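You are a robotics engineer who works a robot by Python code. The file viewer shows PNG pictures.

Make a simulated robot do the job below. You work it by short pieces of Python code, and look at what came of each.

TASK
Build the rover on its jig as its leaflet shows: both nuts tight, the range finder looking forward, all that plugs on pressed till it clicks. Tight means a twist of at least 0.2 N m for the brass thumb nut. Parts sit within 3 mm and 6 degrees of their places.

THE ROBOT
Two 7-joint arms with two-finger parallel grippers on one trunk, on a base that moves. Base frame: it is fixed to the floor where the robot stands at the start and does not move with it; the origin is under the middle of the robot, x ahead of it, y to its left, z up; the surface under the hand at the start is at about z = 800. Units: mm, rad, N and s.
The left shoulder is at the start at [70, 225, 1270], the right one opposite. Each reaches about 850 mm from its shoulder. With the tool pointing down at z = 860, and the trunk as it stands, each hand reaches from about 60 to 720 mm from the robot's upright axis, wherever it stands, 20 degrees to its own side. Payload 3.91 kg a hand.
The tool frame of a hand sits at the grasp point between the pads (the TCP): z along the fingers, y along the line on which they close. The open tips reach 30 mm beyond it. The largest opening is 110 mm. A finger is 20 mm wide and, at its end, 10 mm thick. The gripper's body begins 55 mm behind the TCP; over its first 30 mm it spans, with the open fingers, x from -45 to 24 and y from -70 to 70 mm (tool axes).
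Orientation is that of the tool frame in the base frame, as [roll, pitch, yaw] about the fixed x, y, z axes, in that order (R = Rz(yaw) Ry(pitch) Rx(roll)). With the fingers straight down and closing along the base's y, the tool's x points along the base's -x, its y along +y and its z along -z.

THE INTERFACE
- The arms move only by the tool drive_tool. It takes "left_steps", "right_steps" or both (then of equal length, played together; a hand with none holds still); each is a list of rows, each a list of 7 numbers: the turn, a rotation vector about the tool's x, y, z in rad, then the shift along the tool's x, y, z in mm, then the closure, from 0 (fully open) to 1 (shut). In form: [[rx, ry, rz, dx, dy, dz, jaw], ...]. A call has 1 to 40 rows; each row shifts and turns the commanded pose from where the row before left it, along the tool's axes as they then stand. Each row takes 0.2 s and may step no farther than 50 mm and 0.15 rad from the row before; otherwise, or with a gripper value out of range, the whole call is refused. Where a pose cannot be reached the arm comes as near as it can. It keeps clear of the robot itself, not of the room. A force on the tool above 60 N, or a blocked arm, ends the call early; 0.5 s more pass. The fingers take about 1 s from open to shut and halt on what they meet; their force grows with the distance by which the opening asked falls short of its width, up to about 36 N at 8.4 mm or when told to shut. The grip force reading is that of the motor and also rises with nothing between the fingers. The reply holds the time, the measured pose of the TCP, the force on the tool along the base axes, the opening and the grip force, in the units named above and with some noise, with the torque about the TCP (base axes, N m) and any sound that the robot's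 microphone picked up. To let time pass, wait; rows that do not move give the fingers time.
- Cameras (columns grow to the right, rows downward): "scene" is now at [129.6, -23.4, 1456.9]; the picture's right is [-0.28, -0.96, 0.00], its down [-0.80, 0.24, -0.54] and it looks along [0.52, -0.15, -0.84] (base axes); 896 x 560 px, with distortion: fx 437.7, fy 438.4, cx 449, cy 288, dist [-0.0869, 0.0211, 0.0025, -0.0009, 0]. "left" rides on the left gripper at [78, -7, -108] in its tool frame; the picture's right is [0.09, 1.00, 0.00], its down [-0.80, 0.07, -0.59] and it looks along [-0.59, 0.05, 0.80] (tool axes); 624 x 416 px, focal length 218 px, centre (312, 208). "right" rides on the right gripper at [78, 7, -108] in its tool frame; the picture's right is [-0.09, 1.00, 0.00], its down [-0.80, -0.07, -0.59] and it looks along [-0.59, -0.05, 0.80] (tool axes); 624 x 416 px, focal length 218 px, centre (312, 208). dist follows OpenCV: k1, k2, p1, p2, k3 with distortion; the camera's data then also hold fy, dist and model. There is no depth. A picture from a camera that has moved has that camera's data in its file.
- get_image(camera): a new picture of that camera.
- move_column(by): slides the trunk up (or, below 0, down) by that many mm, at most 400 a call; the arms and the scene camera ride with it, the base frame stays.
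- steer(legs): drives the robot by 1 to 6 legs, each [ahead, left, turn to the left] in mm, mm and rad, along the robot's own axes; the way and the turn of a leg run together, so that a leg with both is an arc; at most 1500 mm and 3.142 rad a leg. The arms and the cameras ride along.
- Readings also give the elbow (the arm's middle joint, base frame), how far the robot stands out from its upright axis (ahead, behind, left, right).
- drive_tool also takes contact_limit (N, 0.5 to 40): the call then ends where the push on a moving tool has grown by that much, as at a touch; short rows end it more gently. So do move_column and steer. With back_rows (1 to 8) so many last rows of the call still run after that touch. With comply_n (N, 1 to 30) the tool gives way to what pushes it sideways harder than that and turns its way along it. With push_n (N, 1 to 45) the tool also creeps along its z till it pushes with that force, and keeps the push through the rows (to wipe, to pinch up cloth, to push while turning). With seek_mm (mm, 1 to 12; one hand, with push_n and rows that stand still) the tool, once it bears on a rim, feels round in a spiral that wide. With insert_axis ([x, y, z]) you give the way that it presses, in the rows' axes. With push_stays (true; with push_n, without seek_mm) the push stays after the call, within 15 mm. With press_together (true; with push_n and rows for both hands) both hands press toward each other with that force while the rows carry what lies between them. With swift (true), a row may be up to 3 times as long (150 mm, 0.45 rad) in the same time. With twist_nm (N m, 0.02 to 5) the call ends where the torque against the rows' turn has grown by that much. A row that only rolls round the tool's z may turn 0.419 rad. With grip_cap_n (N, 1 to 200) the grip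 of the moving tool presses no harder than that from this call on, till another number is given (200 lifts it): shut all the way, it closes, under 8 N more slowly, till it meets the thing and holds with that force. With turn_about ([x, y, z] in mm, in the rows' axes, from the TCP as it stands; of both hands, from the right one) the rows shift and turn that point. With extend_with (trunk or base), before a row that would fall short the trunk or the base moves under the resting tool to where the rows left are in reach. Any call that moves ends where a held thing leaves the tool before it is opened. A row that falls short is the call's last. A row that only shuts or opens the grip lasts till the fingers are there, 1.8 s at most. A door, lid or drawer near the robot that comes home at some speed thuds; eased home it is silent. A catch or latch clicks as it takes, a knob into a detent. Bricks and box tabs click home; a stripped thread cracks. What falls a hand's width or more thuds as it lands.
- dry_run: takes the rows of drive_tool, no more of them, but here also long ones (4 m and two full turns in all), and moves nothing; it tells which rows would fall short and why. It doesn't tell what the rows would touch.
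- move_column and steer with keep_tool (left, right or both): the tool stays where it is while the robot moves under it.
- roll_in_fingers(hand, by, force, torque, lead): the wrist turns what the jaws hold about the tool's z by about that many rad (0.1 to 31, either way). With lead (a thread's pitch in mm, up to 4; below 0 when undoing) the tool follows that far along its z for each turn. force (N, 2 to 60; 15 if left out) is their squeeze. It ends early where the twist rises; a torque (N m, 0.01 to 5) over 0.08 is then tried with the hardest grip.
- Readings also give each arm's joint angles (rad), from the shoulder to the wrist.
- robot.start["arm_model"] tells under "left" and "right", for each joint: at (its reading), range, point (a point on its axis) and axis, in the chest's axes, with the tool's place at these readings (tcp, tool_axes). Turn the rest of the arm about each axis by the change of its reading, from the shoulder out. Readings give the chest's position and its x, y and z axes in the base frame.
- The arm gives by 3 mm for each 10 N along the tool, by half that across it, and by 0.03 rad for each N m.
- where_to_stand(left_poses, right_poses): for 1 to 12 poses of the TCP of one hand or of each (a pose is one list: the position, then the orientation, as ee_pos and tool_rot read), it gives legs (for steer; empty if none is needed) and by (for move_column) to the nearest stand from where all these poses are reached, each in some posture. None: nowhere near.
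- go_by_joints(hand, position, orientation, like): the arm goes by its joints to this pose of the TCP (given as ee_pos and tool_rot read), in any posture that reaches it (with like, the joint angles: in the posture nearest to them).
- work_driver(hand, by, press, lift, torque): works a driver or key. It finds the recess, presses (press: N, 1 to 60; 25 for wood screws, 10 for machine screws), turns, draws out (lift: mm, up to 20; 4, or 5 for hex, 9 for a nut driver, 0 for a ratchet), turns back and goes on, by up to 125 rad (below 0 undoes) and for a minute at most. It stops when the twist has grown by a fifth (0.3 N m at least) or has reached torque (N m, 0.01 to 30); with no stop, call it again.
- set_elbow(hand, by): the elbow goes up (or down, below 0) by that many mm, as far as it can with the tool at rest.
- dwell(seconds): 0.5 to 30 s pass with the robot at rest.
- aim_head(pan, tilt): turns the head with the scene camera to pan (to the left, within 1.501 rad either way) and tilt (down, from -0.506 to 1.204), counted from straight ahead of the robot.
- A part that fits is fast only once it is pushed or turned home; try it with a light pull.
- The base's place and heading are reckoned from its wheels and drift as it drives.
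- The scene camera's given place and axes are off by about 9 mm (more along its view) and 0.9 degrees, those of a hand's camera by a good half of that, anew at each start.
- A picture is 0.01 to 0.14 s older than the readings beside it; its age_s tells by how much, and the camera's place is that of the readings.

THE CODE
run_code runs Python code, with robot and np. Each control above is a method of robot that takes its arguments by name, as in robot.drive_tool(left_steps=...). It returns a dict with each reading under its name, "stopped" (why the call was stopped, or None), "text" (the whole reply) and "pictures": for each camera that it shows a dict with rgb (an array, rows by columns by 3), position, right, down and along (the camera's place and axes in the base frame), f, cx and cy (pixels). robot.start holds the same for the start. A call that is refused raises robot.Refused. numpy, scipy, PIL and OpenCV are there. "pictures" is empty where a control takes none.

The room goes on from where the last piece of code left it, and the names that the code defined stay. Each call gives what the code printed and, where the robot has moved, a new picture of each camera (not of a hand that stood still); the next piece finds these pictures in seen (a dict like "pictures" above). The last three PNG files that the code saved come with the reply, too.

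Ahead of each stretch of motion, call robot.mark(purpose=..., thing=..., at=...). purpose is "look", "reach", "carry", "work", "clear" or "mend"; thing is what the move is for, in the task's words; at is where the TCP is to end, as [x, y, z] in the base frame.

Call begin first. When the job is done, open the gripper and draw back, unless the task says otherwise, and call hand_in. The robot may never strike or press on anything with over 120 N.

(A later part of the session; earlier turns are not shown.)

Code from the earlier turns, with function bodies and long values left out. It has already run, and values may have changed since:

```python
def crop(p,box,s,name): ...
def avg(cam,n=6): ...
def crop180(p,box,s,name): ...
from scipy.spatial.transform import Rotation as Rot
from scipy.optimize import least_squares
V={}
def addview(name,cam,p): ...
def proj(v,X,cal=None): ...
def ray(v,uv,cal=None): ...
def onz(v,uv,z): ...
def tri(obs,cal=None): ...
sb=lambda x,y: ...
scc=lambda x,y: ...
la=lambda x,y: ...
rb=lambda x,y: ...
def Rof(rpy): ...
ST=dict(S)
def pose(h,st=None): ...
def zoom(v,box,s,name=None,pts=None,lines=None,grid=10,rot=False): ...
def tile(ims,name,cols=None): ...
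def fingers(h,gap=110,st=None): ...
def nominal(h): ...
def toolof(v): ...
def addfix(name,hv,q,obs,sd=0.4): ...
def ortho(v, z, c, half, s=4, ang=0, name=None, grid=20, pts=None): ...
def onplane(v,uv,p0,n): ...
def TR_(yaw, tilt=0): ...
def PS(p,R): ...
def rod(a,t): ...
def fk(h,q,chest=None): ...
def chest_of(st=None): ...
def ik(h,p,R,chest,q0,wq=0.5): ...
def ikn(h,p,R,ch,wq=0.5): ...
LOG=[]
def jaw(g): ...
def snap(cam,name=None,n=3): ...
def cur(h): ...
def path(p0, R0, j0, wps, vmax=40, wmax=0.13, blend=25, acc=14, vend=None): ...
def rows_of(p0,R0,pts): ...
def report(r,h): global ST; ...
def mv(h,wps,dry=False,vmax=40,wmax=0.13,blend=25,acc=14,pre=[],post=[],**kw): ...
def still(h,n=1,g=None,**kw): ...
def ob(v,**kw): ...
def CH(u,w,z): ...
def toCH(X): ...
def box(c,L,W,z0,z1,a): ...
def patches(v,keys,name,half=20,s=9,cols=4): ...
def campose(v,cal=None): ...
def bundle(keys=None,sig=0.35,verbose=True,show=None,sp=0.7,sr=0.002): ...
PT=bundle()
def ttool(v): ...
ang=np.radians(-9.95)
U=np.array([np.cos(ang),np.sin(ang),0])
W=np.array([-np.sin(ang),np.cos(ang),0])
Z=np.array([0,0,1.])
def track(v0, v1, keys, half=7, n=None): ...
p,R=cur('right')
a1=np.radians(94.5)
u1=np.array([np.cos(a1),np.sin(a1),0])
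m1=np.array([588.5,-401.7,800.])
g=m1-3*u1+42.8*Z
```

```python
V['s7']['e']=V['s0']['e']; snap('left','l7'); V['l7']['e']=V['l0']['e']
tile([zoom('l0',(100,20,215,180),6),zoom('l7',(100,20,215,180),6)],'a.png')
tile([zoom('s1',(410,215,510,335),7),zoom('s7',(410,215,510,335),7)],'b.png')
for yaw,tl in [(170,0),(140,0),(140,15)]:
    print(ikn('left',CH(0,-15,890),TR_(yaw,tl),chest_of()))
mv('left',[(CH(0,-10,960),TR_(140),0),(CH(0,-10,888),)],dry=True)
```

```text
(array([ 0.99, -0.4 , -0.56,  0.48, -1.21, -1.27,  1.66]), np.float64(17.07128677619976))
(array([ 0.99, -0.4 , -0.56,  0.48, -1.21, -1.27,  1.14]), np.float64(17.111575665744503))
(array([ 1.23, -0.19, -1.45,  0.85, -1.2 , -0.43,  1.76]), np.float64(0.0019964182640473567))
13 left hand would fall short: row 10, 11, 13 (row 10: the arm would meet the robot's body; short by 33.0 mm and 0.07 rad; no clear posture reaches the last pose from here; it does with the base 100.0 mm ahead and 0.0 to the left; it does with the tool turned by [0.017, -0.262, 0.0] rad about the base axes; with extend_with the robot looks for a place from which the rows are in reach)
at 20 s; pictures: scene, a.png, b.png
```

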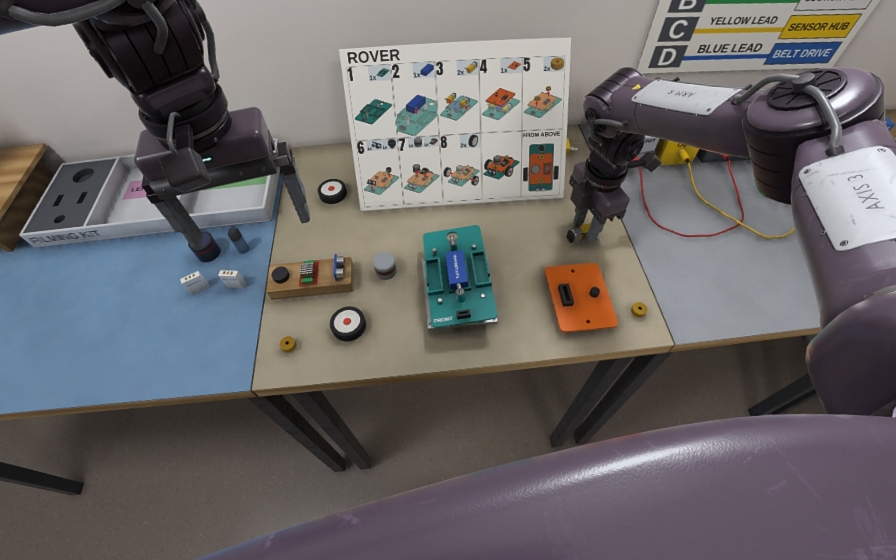

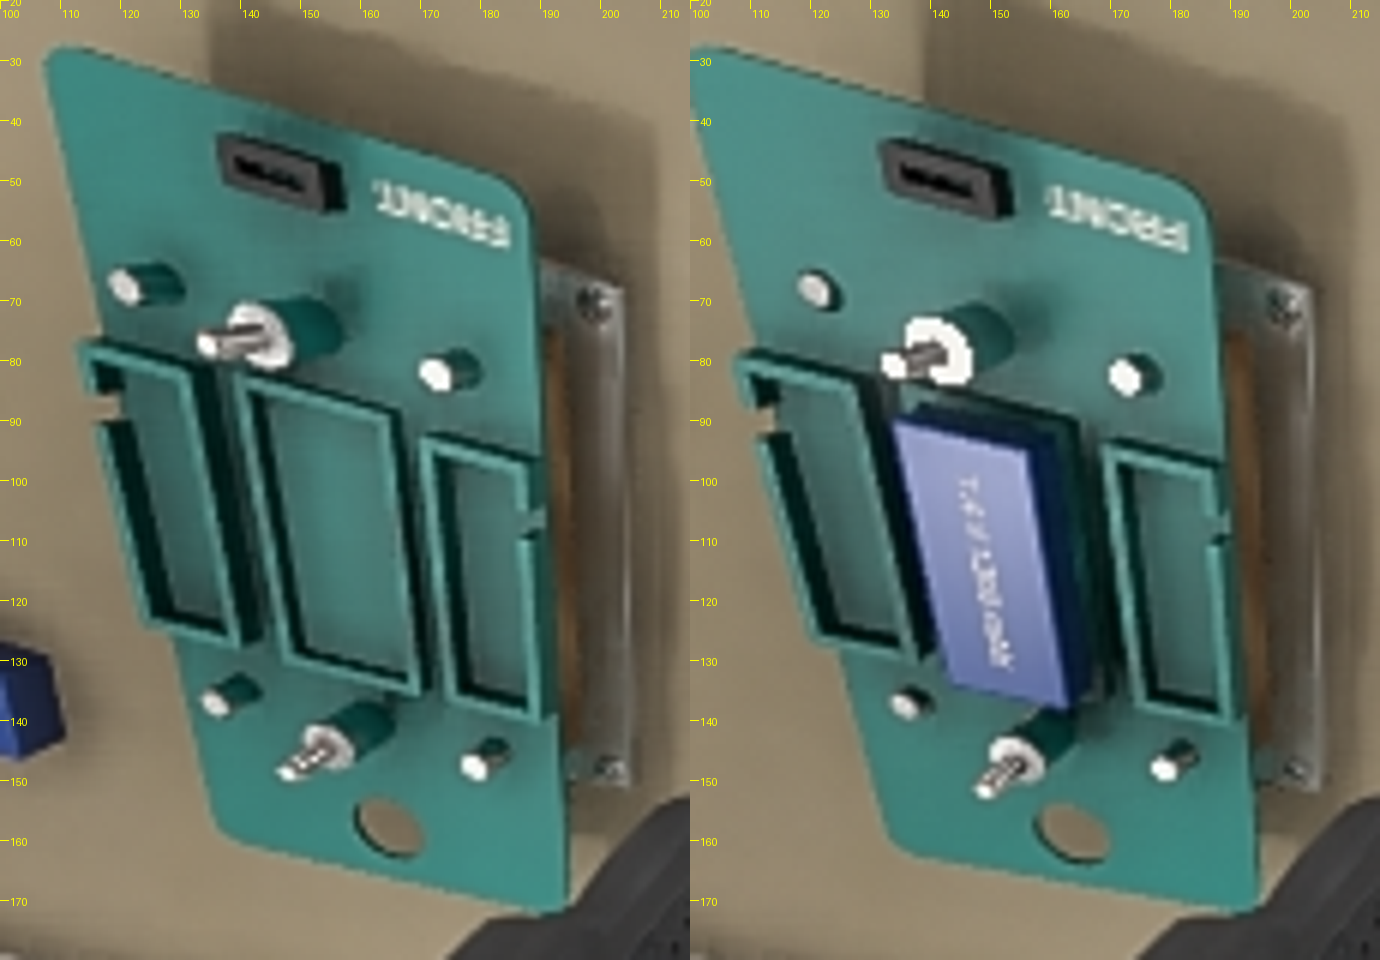

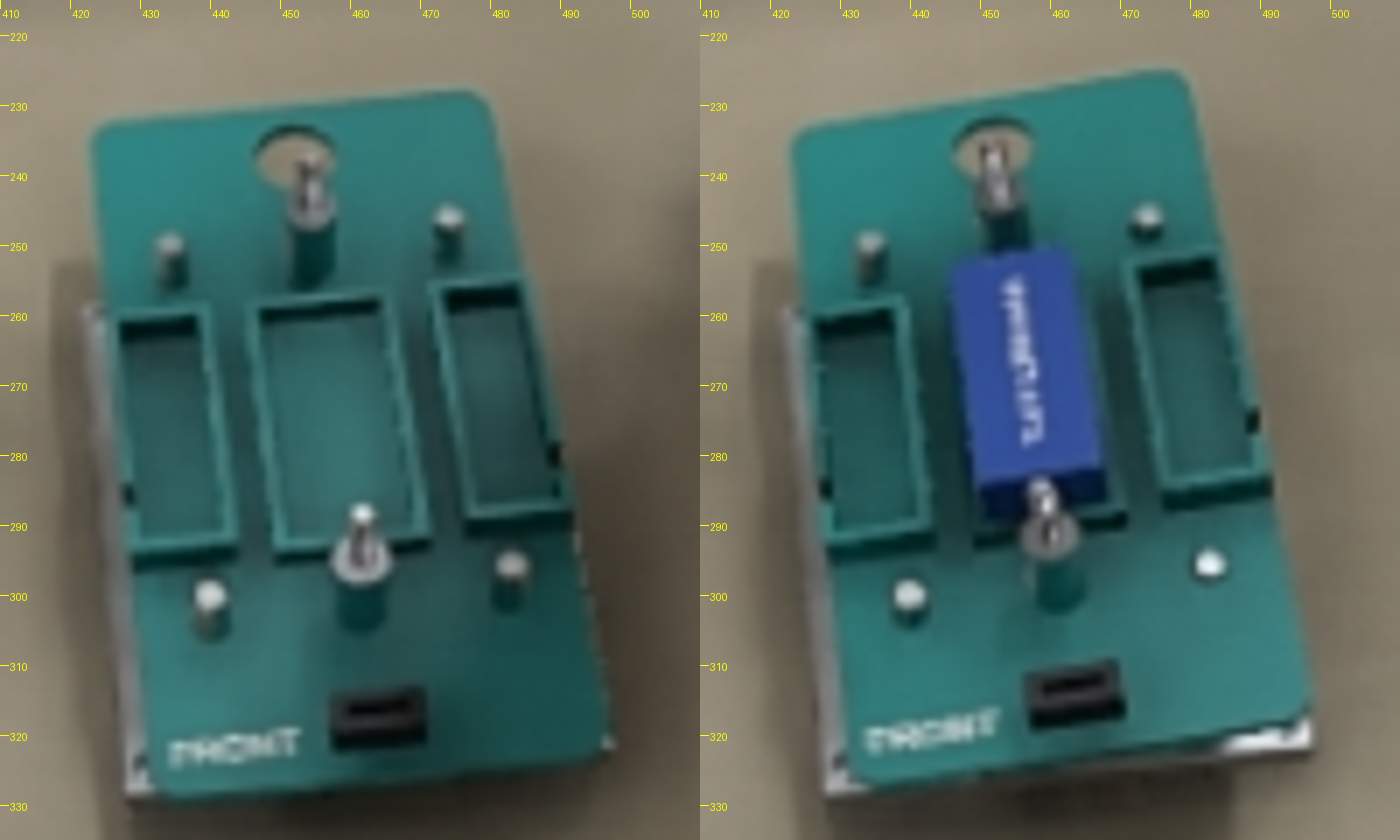

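```python
p,R=cur('right'); t=CH(-15,-35,882)
robot.mark(purpose='mend',thing='chassis',at=[float(x) for x in t])
mv('right',[(p+[0,0,25],),(p+[0,0,75],),(t+[0,0,55],TR_(260),0),(t+[0,0,16],)],blend=35)
mv('right',[(t+[0,0,-4],)],vmax=3,acc=3,contact_limit=12)
snap('right','r8'); snap('left','l8'); snap('scene','s8')
tile([zoom('l0',(100,20,215,180),6),zoom('l8',(100,20,215,180),6)],'a.png')
tile([zoom('s1',(410,215,510,335),7),zoom('s8',(410,215,510,335),7)],'b.png')
```

```text
t 23.8 stop None | tcp [ 517.5 -164.1  901. ] rpy [-179.9    0.3 -100. ] read [516.7, -164.0, 899.8] F [-0.6, 0.6, 0.3] T [-0.01, 0.01, -0.01] gap 0.0 27.9 q [1.62, 0.552, -1.969, 1.518, -1.196, 0.056, 1.145] ["right joints allow a turn about the tool's z of: [1.92, -4.363]"]
t 26.2 stop stopped in row 9 (right hand): the force on the tool changed by as much as was asked; the commanded pose now lies on the row's line, as far along as the tool got | tcp [ 516.2 -164.1  885. ] rpy [-180.     0.3 -100. ] read [515.6, -165.4, 883.8] F [-0.4, -1.1, 2.0] T [0.02, 0.04, -0.04] gap 0.0 27.9 q [1.587, 0.546, -1.974, 1.496, -1.173, 0.038, 1.131] ["right joints allow a turn about the tool's z of: [1.92, -4.363]", "stopped in row 9 (right hand): the force on the tool changed by as much as was asked; the commanded pose now lies on the row's line, as far along as the tool got"]
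at 26 s; pictures: scene, right, a.png, b.png
```

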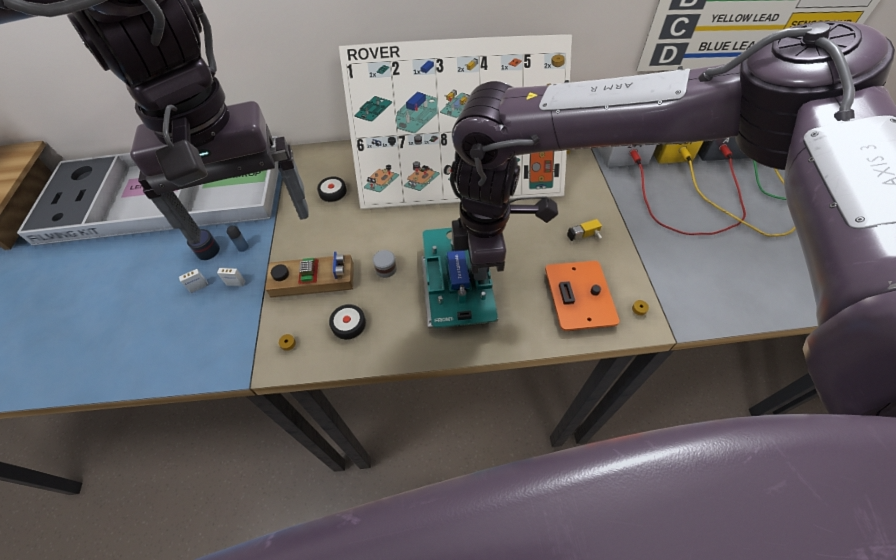

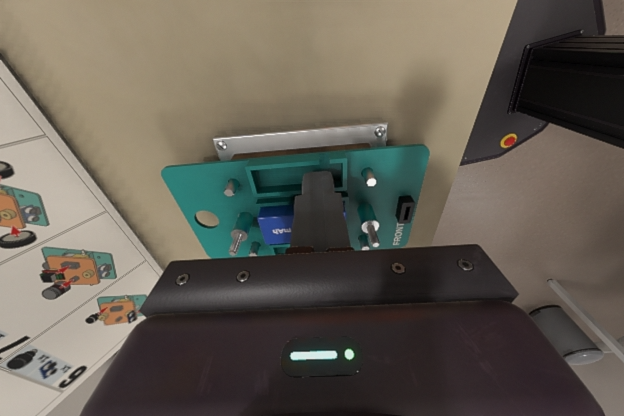

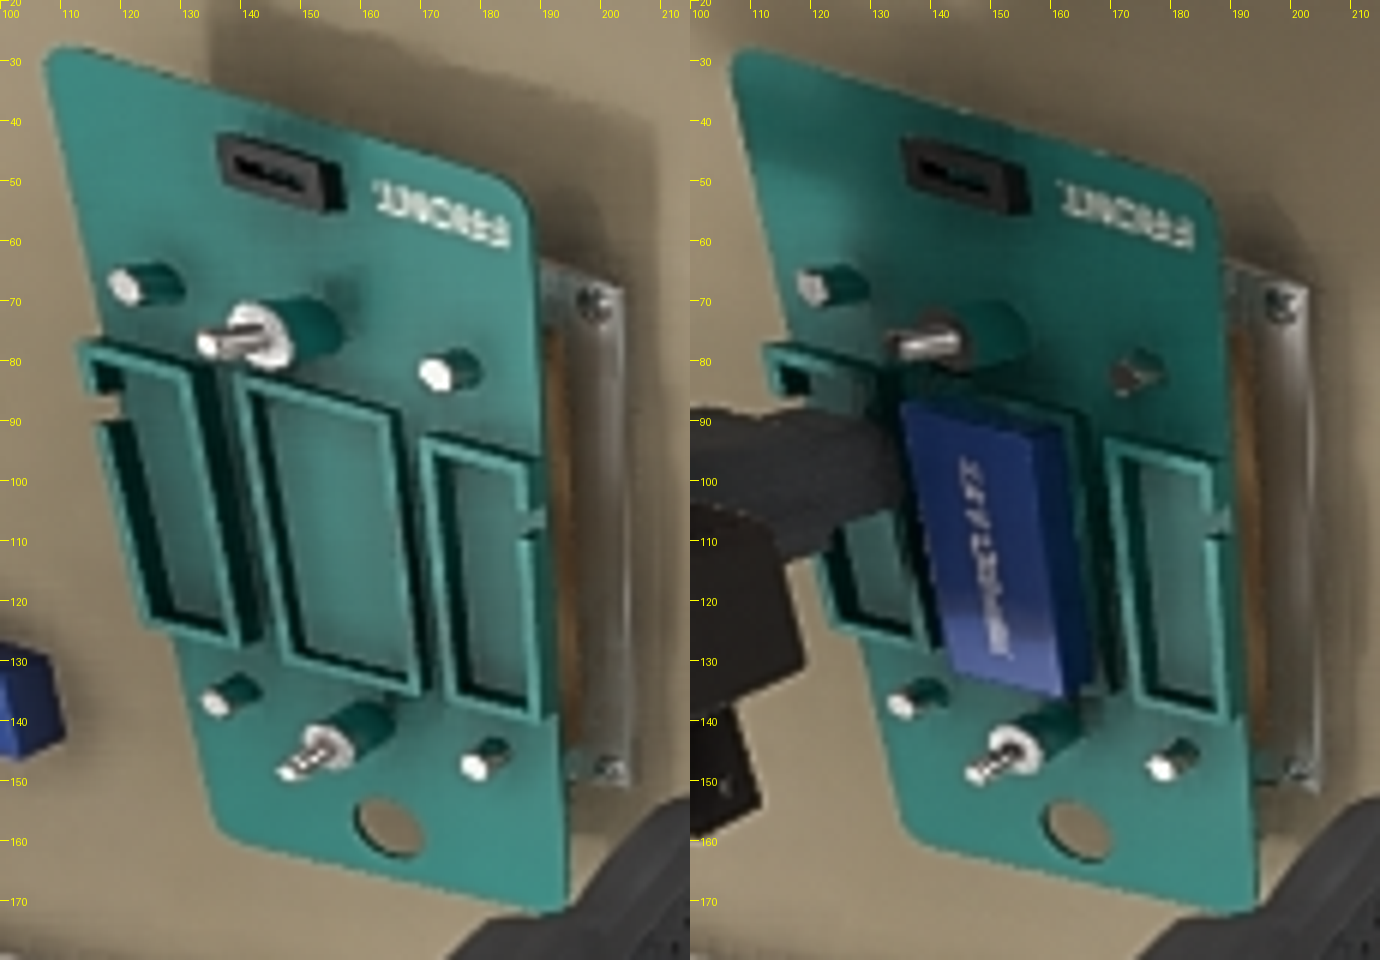

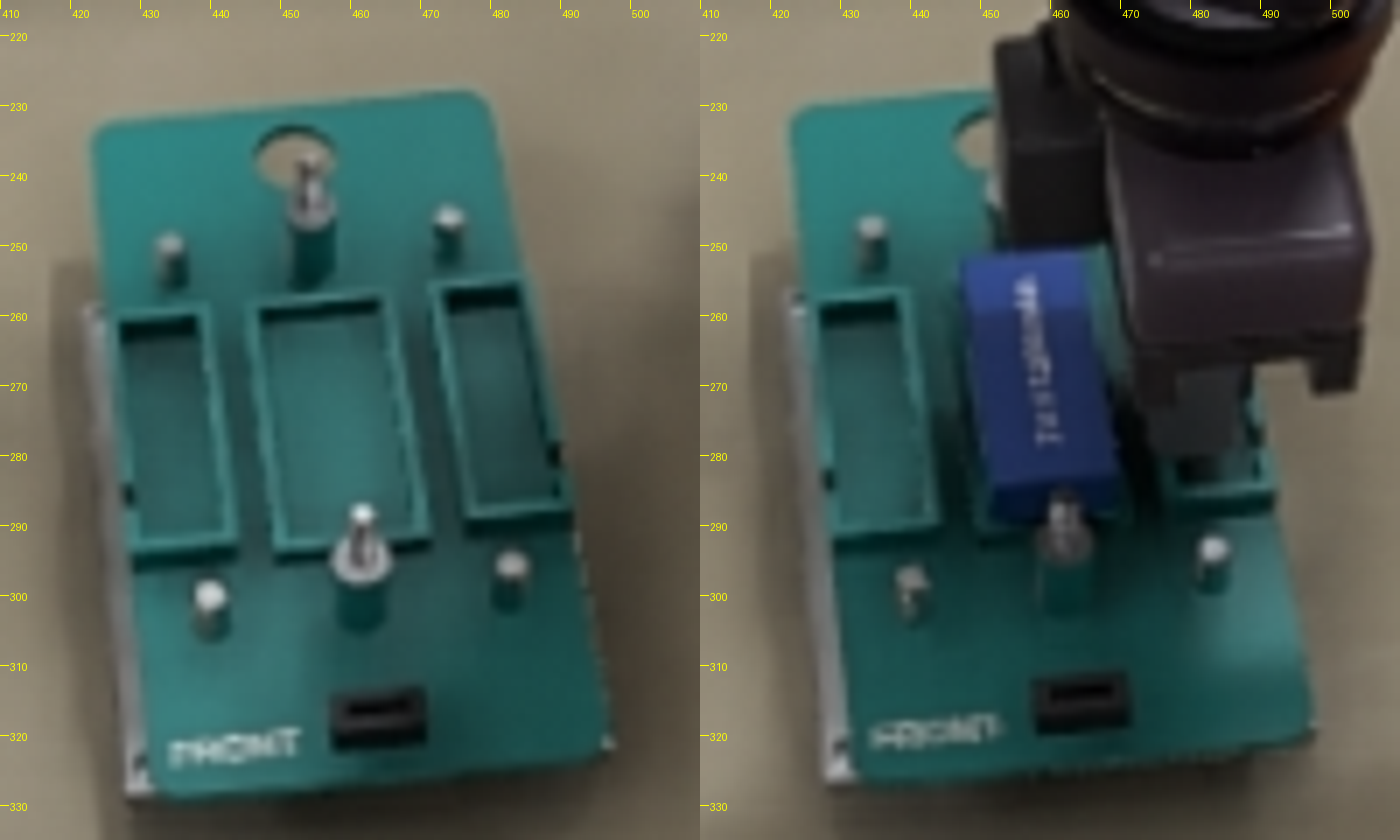

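```python
print(ST['chest position'],ST['trunk travel left (down, up)'])
PT['studB']=CH(51.9,0,884.2)
patches('r8',['pinFR','pinBR','studF','studB','sock','rearhole',CH(0,-40,852),CH(-20,-45,852)],'a.png')
zoom('r8',(230,140,370,255),9,'b.png',lines=box(CH(0,-39.6,0),70.7,26,852,852,ang)+box(CH(0,0,0),66.5,29.3,860.5,860.5,ang))
patches('r7',['nutR','dh_near','dpost','lf1','lf2','leafBR'],'c.png',cols=3)
```

```text
[5.1, 0.3, 1262.9] [-759.0, 181.0]
pinFR (350, 160); pinBR (210, 170); studF (360, 220); studB (210, 230); sock (390, 190); rearhole (190, 200); [ 529.8  -172.42  852.  ] (280, 160); [ 509.23 -173.89  852.  ] (300, 150); 
nutR (570, 140); dh_near (500, 240); dpost (470, 230); lf1 (40, 280); lf2 (130, 230); leafBR (160, 160);
at 26 s; pictures: a.png, b.png, c.png
```

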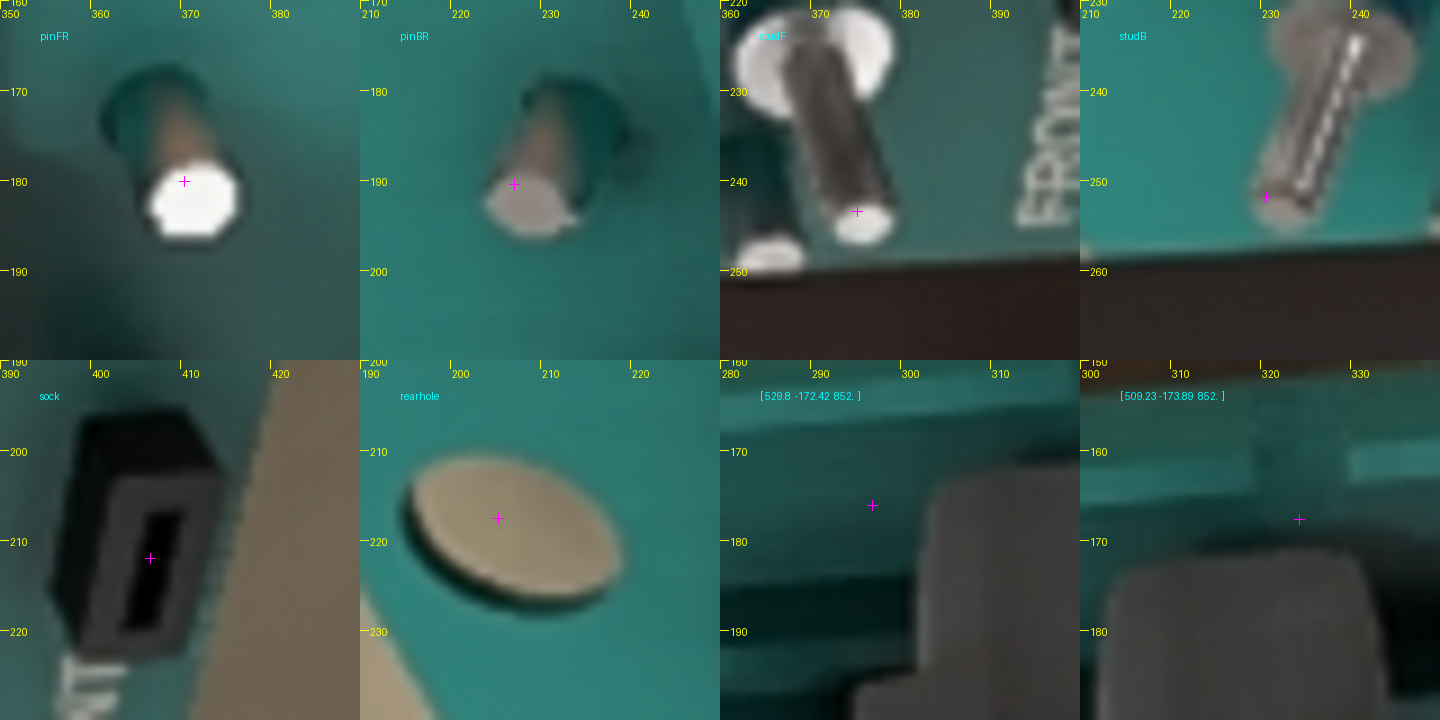

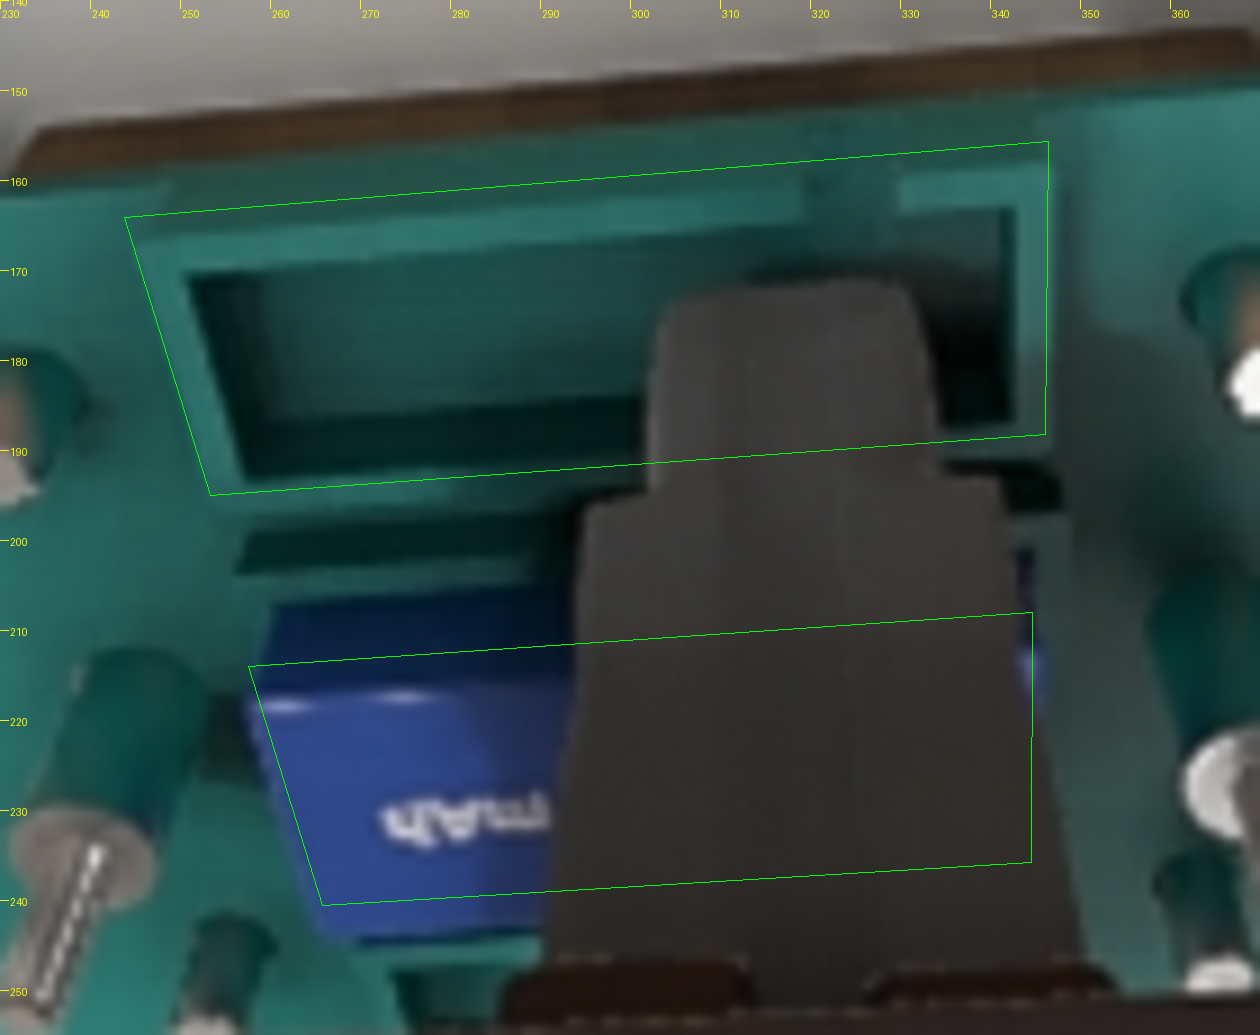

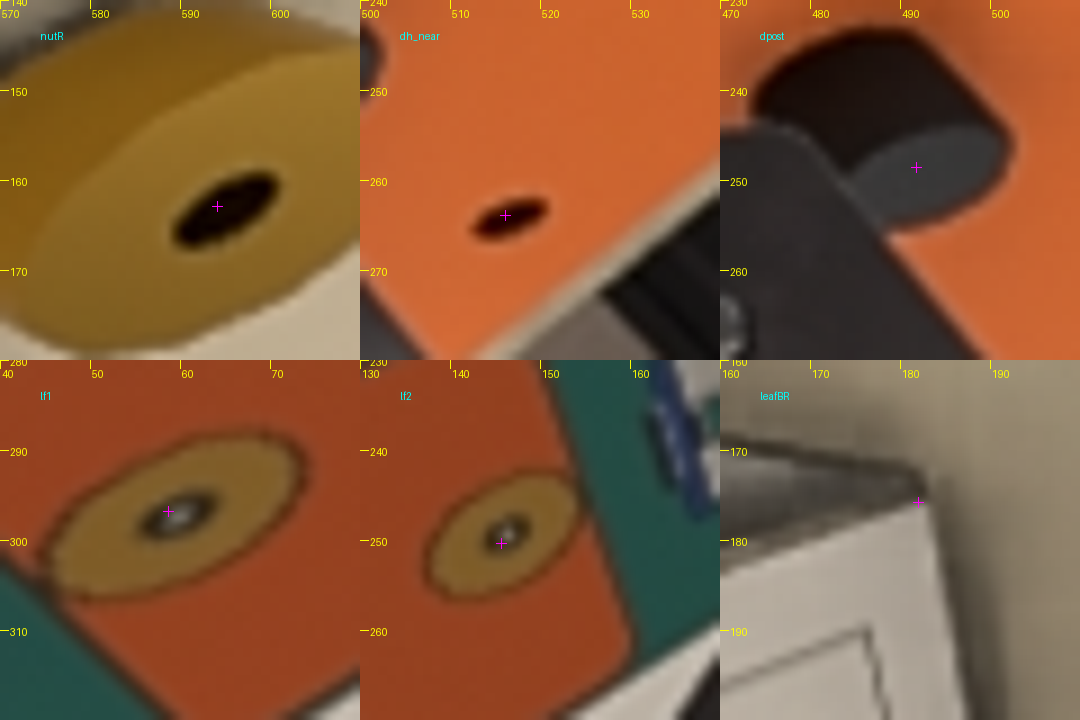

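```python
ob('r8',pinFR=(371.4,182.2),pinBR=(228.5,192.8),studF=(375.8,244.8),studB=(232.6,253.1),sock=(407.1,213.3),rearhole=(207,219.7))
ob('r7',nutR=(595.0,163.3),dh_near=(516.6,264.2),dpost=(492.5,249.8),lf1=(59.7,297.2),lf2=(146.2,249.3),leafBR=(183.3,175.5))
ob('r4',studB=(313.4,119)); ob('l0',studB=(148.0,148.3))
PT=bundle(show=['pinFR','pinBR','pinFL','pinBL','studF','studB','sock','rearhole','nutR','nutL','dh_near','dh_far','dpost','leafBR','wh1','lf1'])
print(ttool('r8')[0],toCH(ttool('r8')[0]))
for l in LOG: print(l[1].round(1),(l[1]-l[3]).round(1),np.degrees(Rot.from_matrix(l[2]@Rof(l[4]).T).as_rotvec()))
```

```text
scene [ 0.51 -1.24  0.24] [-8.67  7.26 -2.64] sd [0.15 0.16 0.13] [1.57 1.17 0.88]
left [-0.29 -0.32 -0.48] [1.83 2.6  9.77] sd [0.17 0.15 0.12] [0.52 0.51 0.56]
right [-0.99 -0.02 -0.06] [-4.44 -4.29 -0.1 ] sd [0.11 0.1  0.09] [0.37 0.4  0.54]
s0 [ 0.02 -0.02  0.01] [-0.04  0.09 -0.03]
l0 [ 0.01 -0.03 -0.07] [0.37 0.02 0.44]
r0 [ 0.    0.01 -0.01] [ 0.18  0.01 -0.31]
r4 [0.04 0.04 0.03] [1.16 0.33 0.08]
r7 [ 0.   -0.03  0.04] [ 0.25  0.03 -0.02]
r1 [0.02 0.03 0.05] [-0.73  0.67 -0.01]
r8 [-0.02  0.01 -0.06] [ 0.12 -1.36 -0.2 ]
r2 [ 0.01  0.01 -0.02] [-0.69  0.26  0.17]
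nutL [510.   168.97 813.42] sd [0.7 0.8 1. ] {'s0': 0.3, 'l0': 0.1, 'r0': 0.3, 'r4': 0.3}
wh1 [519.61  65.49 818.42] sd [0.6 0.6 0.9] {'s0': 0.0, 'l0': 0.0, 'r0': 0.1, 'r4': 0.0}
nutR [ 403.6  -420.19  812.16] sd [0.5 0.5 0.7] {'s0': 0.2, 'r0': 0.1, 'r4': 0.1, 'r7': 0.1}
dh_near [ 404.03 -319.82  817.2 ] sd [0.5 0.4 0.7] {'s0': 0.2, 'r0': 0.0, 'r1': 0.1, 'r4': 0.1, 'r7': 0.1}
dh_far [ 506.04 -339.13  817.27] sd [0.4 0.4 0.7] {'s0': 0.2, 'r0': 0.2, 'l0': 0.3, 'r1': 0.2, 'r4': 0.2}
studF [ 485.56 -123.91  884.1 ] sd [0.4 0.4 0.6] {'s0': 0.1, 'l0': 0.2, 'r0': 0.3, 'r8': 0.1}
rearhole [ 622.87 -147.97  842.27] sd [0.4 0.4 0.8] {'s0': 0.2, 'l0': 0.4, 'r1': 0.2, 'r4': 0.2, 'r8': 0.3}
dpost [ 450.28 -353.24  828.65] sd [0.4 0.4 0.7] {'s0': 0.4, 'r0': 0.3, 'r1': 0.3, 'r4': 0.2, 'r7': 0.3}
pinFL [491.41 -89.52 856.8 ] sd [0.5 0.4 0.8] {'s0': 0.1, 'l0': 0.1, 'r0': 0.0}
pinFR [ 479.51 -158.26  856.82] sd [0.4 0.4 0.7] {'s0': 0.2, 'l0': 0.1, 'r0': 0.1, 'r8': 0.1}
pinBL [ 593.51 -107.42  856.32] sd [0.5 0.4 0.8] {'s0': 0.3, 'l0': 0.2, 'r4': 0.1}
pinBR [ 581.5  -176.16  856.42] sd [0.4 0.4 0.7] {'s0': 0.1, 'l0': 0.3, 'r1': 0.6, 'r4': 0.2, 'r8': 0.1}
sock [ 453.89 -118.58  852.73] sd [0.4 0.4 0.7] {'s0': 0.7, 'l0': 0.4, 'r0': 0.1, 'r8': 0.1}
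leafBR [ 691.42 -408.16  803.62] sd [0.6 0.6 1. ] {'s0': 0.5, 'l0': 0.4, 'r0': 0.4, 'r1': 0.1, 'r7': 0.2}
lf1 [ 743.59 -368.79  878.19] sd [0.7 0.6 0.8] {'r1': 0.1, 'l0': 0.3, 's0': 0.2, 'r7': 0.1}
studB [ 587.38 -141.89  883.89] sd [0.4 0.4 0.7] {'r8': 0.0, 'r4': 0.1, 'l0': 0.1}
[ 516.33 -165.49  884.76] [-14.46 -35.51 884.76]
[ 576.2 -300.1  975.7] [ 0.2 -0.7  1.1] [-0.06 -0.08 -0.16]
[ 599.7 -302.4  838.7] [ 0.6 -0.5  1.1] [-0.02 -0.05  0.09]
[ 599.6 -303.3  837.8] [0.8 0.3 0.6] [0.   0.02 0.09]
[ 538.  -132.9  899. ] [ 0.5 -0.4  0.2] [0.18 0.02 0.04]
[ 533.2 -132.8  890.5] [0.1 0.4 0.6] [0.08 0.02 0.09]
[ 533.2 -133.2  882.2] [-1.4  1.   1.5] [0.03 0.05 0.15]
[ 533.3 -133.1  882.2] [-1.4  1.   1.5] [ 0.12 -0.03  0.16]
[ 590.1 -405.5  842.5] [-0.8  0.6  1. ] [ 0.22 -0.08 -0.  ]
[ 517.5 -164.1  901. ] [ 0.8 -0.1  1.2] [0.09 0.05 0.05]
[ 516.2 -164.1  885. ] [0.6 1.3 1.2] [ 0.08 -0.03 -0.02]
at 26 s; pictures: none, as the robot has not moved
```

```python
C0=np.mean([PT[k] for k in ['pinFL','pinFR','pinBL','pinBR']],0)
def snap(cam,name=None,n=3):
    p,_=avg(cam,n); v=addview(name or '_'+cam,cam,p)
    if cam!='scene':
        v['e']=np.r_[0,0,0,0.5*(np.array(ST[cam+'_ee_pos'])+[0,0,1]-toolof(v)[0])]
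    return v
p,R=cur('right'); g=m1-3*u1+43.8*Z
robot.mark(purpose='reach',thing='motor',at=[float(x) for x in g])
mv('right',[(p+[0,0,15],),(p+[0,0,45],),(g+[0,0,70],TR_(274.5),36),(g,)],blend=40)
still('right',1,0)
snap('right','r9')
pg,Rg=ttool('r9'); print(pg)
tile([zoom('r9',(270,120,380,240),7),ortho('r9',822,pg,(45,35),7,a1,grid=10)],'a.png')
```

```text
t 29.6 stop None | tcp [ 588.2 -405.9  843. ] rpy [-179.7   -0.1  -85.5] read [586.9, -405.6, 841.9] F [1.3, -0.1, 0.4] T [-0.03, -0.04, -0.03] gap 36.0 0.0 q [1.485, 0.635, -2.161, 0.834, -1.016, 0.353, 0.244] ["right joints allow a turn about the tool's z of: [3.142, -3.491]"]
t 30.4 stop None | tcp [ 587.9 -405.6  841.7] rpy [180.   -0.3 -85.5] read [587.0, -405.7, 842.4] F [-0.1, 0.3, 1.1] T [-0.04, 0.03, -0.03] gap 17.9 35.7 q [1.485, 0.63, -2.164, 0.829, -1.021, 0.353, 0.246] ["right joints allow a turn about the tool's z of: [3.142, -3.491]"]
[ 587.46 -405.65  842.53]
at 30 s; pictures: scene, right, a.png
```

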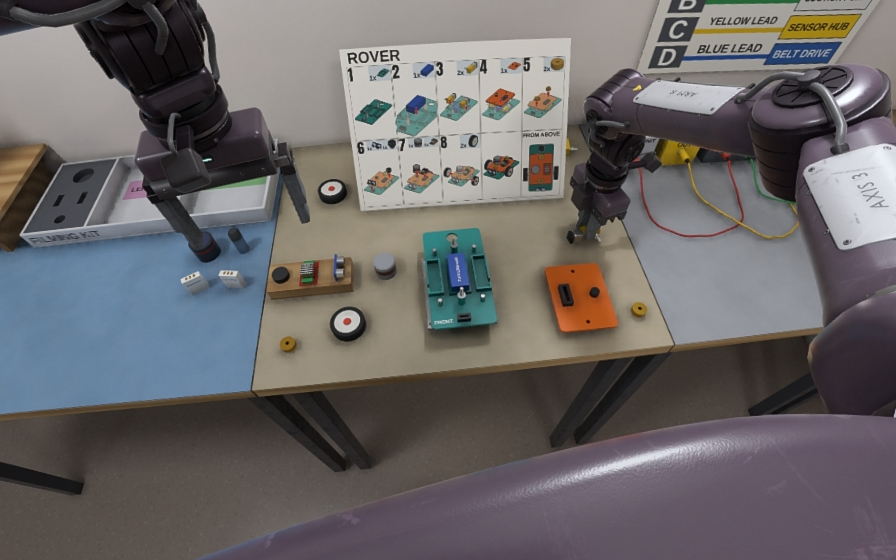

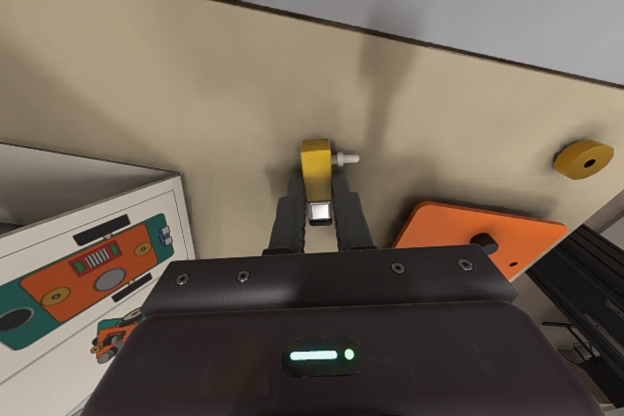

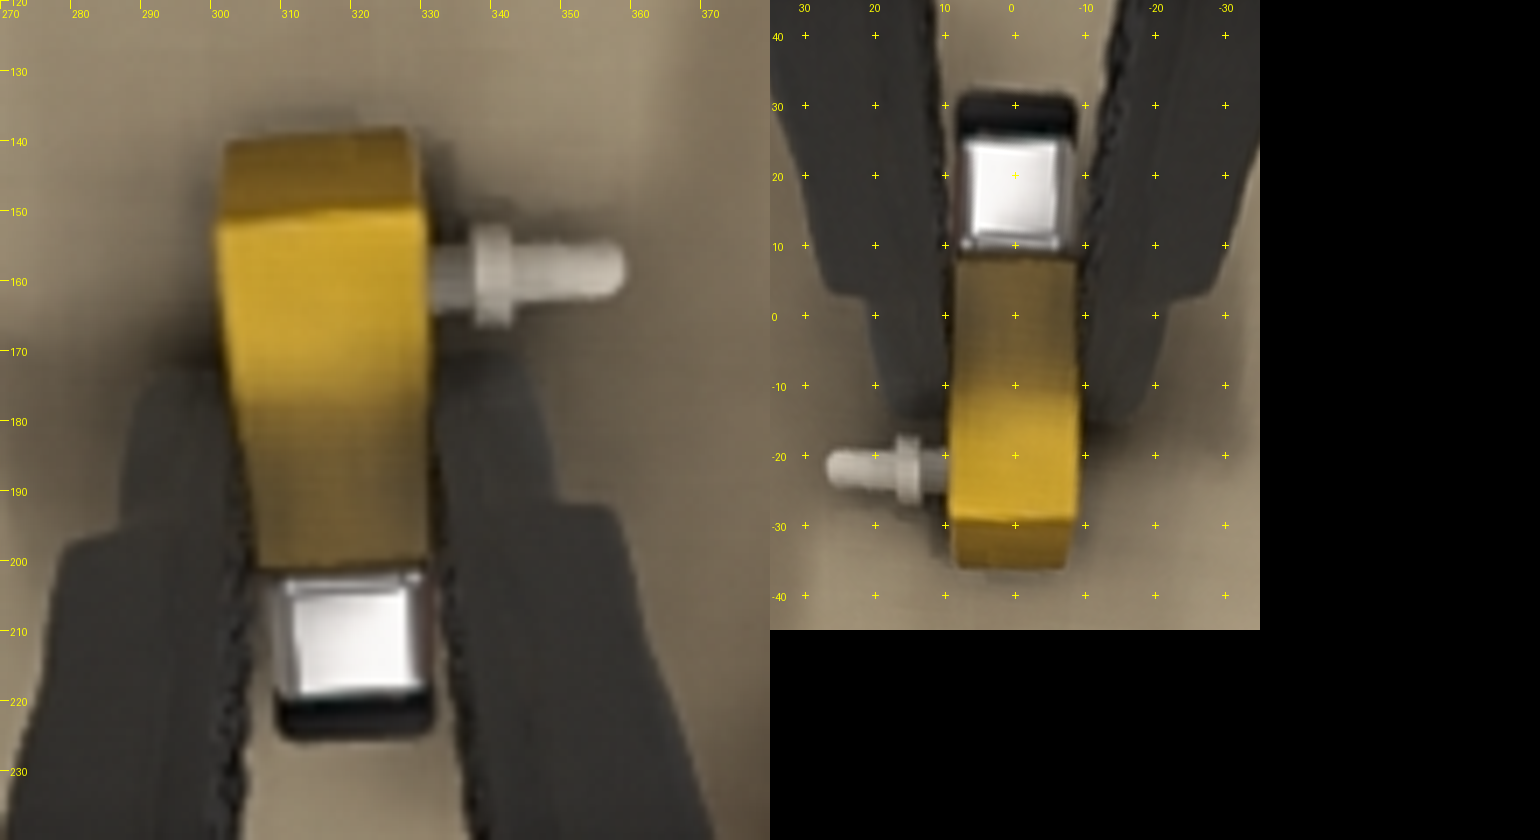

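```python
tgt=CH(-2.2,39.6,884.7); p,R=cur('right')
wps=[(p+[0,0,55],),((560,-270,950),TR_(225)),((tgt[0],tgt[1],950),TR_(170.05)),(tgt+[0,0,15],)]
r=mv('right',wps,blend=35,dry=True)
if 'short' not in r['text']:
    robot.mark(purpose='carry',thing='motor',at=[float(x) for x in tgt])
    mv('right',wps,blend=35)
    snap('right','r10')
    patches('r10',['pinFL','pinFR','studF','sock','wh1','pinBL','studB','dh_far'],'a.png')
    zoom('r10',(220,80,420,240),6,'b.png',lines=box(CH(0,39.6,0),70.7,26,852.3,852.3,ang)+box(CH(0,-39.6,0),70.7,26,852.3,852.3,ang))
```

```text
20 every row is in reach
t 35.6 stop None | tcp [541.6 -92.7 900.1] rpy [179.8   0.2 170.2] read [541.4, -92.2, 899.9] F [-1.1, 0.5, -0.2] T [0.02, -0.03, -0.04] gap 17.9 35.9 q [1.569, 0.319, -1.925, 1.306, -1.22, 0.086, 2.745] ["right joints allow a turn about the tool's z of: [0.349, -6.109]"]
pinFL (280, 90); pinFR (180, 100); studF (220, 100); sock (220, 30); wh1 (500, 60); pinBL (300, 210); studB (250, 230); dh_far (50, 160);
at 36 s; pictures: scene, right, a.png, b.png
```

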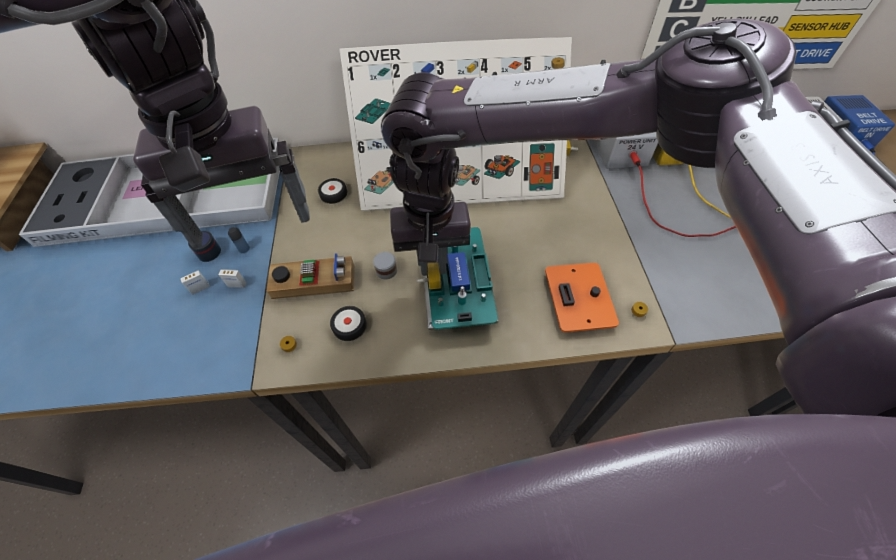

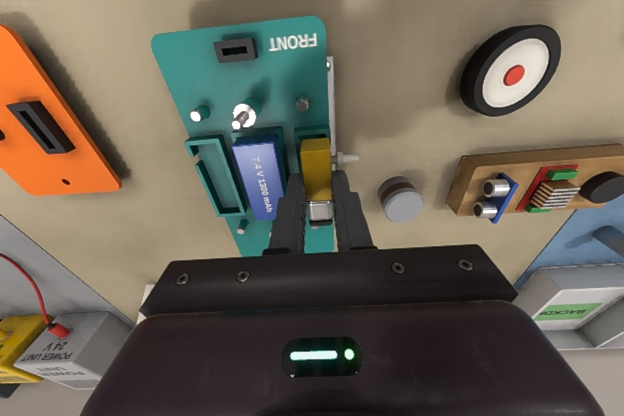

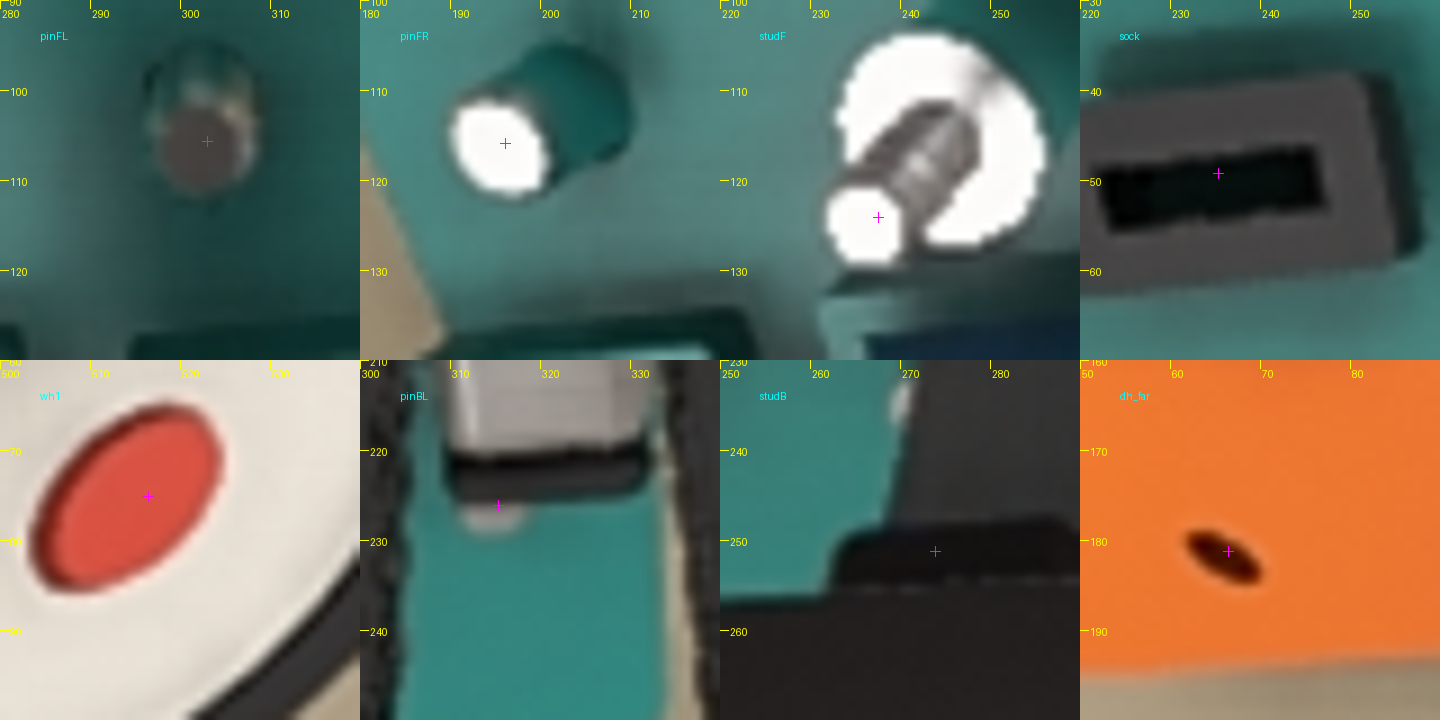

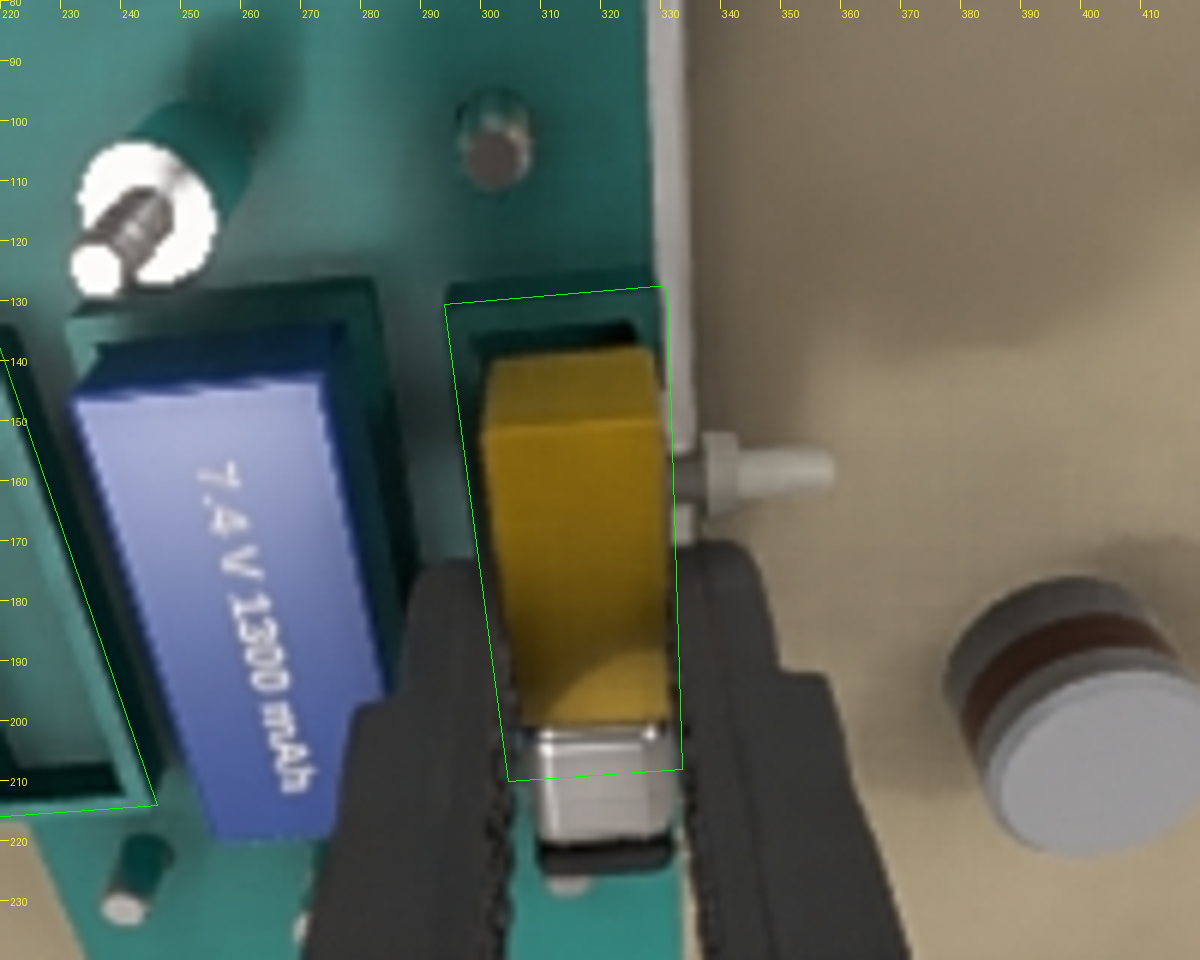

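```python
def register(v,obs,pts=None,sig=0.4,sp=0.8,sr=0.002):
    pts=pts or PT; e0=V[v].get('e',np.zeros(6)).copy()
    X=np.array([pts[k] for k in obs]); uv=np.array(list(obs.values()))
    def f(e):
        V[v]['e']=e; return np.r_[((proj(v,X)-uv)/sig).ravel(),(e[:3]-e0[:3])/sr,(e[3:]-e0[3:])/sp]
    s=least_squares(f,e0,x_scale='jac',loss='soft_l1',f_scale=2); f(s.x)
    p,R=ttool(v) if V[v]['cam']!='scene' else (np.zeros(3),np.eye(3))
    print(v,'e',np.degrees(s.x[:3]),s.x[3:],'res',np.linalg.norm(proj(v,X)-uv,axis=1).round(1),'tool in CH',toCH(p),np.degrees(Rot.from_matrix(R).as_euler('xyz')))
o=dict(pinFL=(302.2,106.3),pinFR=(195.4,116.4),studF=(236,125),sock=(234.6,50.9),wh1=(515,75.5),dh_far=(65.9,181.8),pinBR=(240.7,231.4))
register('r10',o); ob('r10',**o)
p,R=ttool('r10')
for uv in [(300.5,152.2),(330.3,149.5)]: print('motor top front',toCH(onz('r10',uv,p[2]-20.5)))
for uv in [(301.8,139.7),(328.8,137.7)]: print('motor bottom front',toCH(onz('r10',uv,p[2]-42.5)))
for uv in [(299,135.8),(326,133.5)]: print('bay inner front',toCH(onz('r10',uv,852.3)))
for uv in [(309.5,226),(332,224.8)]: print('motor rear',toCH(onz('r10',uv,p[2]-22)))
```

```text
r10 e [ 0.04 -0.   -0.03] [-0.31  1.    0.48] res [0.3 0.3 0.6 0.7 0.2 0.2 0.1] tool in CH [ -2.41  41.3  900.54] [179.71   0.21 170.2 ]
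motor top front [-31.42  32.41 880.04]
motor top front [-31.56  50.51 880.04]
motor bottom front [-31.03  32.44 858.04]
motor bottom front [-30.81  51.02 858.04]
bay inner front [-31.91  30.36 852.3 ]
bay inner front [-31.88  49.47 852.3 ]
motor rear [ 30.6   32.15 878.54]
motor rear [ 30.91  49.81 878.54]
at 36 s; pictures: none, as the robot has not moved
```

```python
p,R=cur('right'); q=p-1.7*W+0.1*U
mv('right',[(q-2.5*Z,),(q-19*Z,)],vmax=3,acc=3,blend=1,contact_limit=6)
snap('right','r11'); V['r11']['e']=V['r10']['e'].copy()
print(track('r10','r11',['pinFR','sock'],6))
zoom('r11',(220,80,420,240),6,'a.png',lines=box(CH(0,39.6,0),62,18.3,864.2,864.2,ang))
```

```text
t 37.0 stop stopped in row 5 (right hand): the force on the tool changed by as much as was asked; the commanded pose now lies on the row's line, as far along as the tool got | tcp [540.4 -96.7 897.3] rpy [-179.7    0.1  170.2] read [540.7, -96.7, 897.0] F [0.6, -0.6, -0.5] T [-0.02, 0.02, 0.0] gap 17.9 36.0 q [1.562, 0.319, -1.927, 1.3, -1.225, 0.08, 2.74] ["right joints allow a turn about the tool's z of: [0.349, -6.109]", "stopped in row 5 (right hand): the force on the tool changed by as much as was asked; the commanded pose now lies on the row's line, as far along as the tool got"]
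{'pinFR': (array([-0.25, -0.5 ,  0.  ]), 0.9920111298561096), 'sock': (array([-0.25, -0.5 ,  0.  ]), 0.9891889095306396)}
at 37 s; pictures: scene, right, a.png
```

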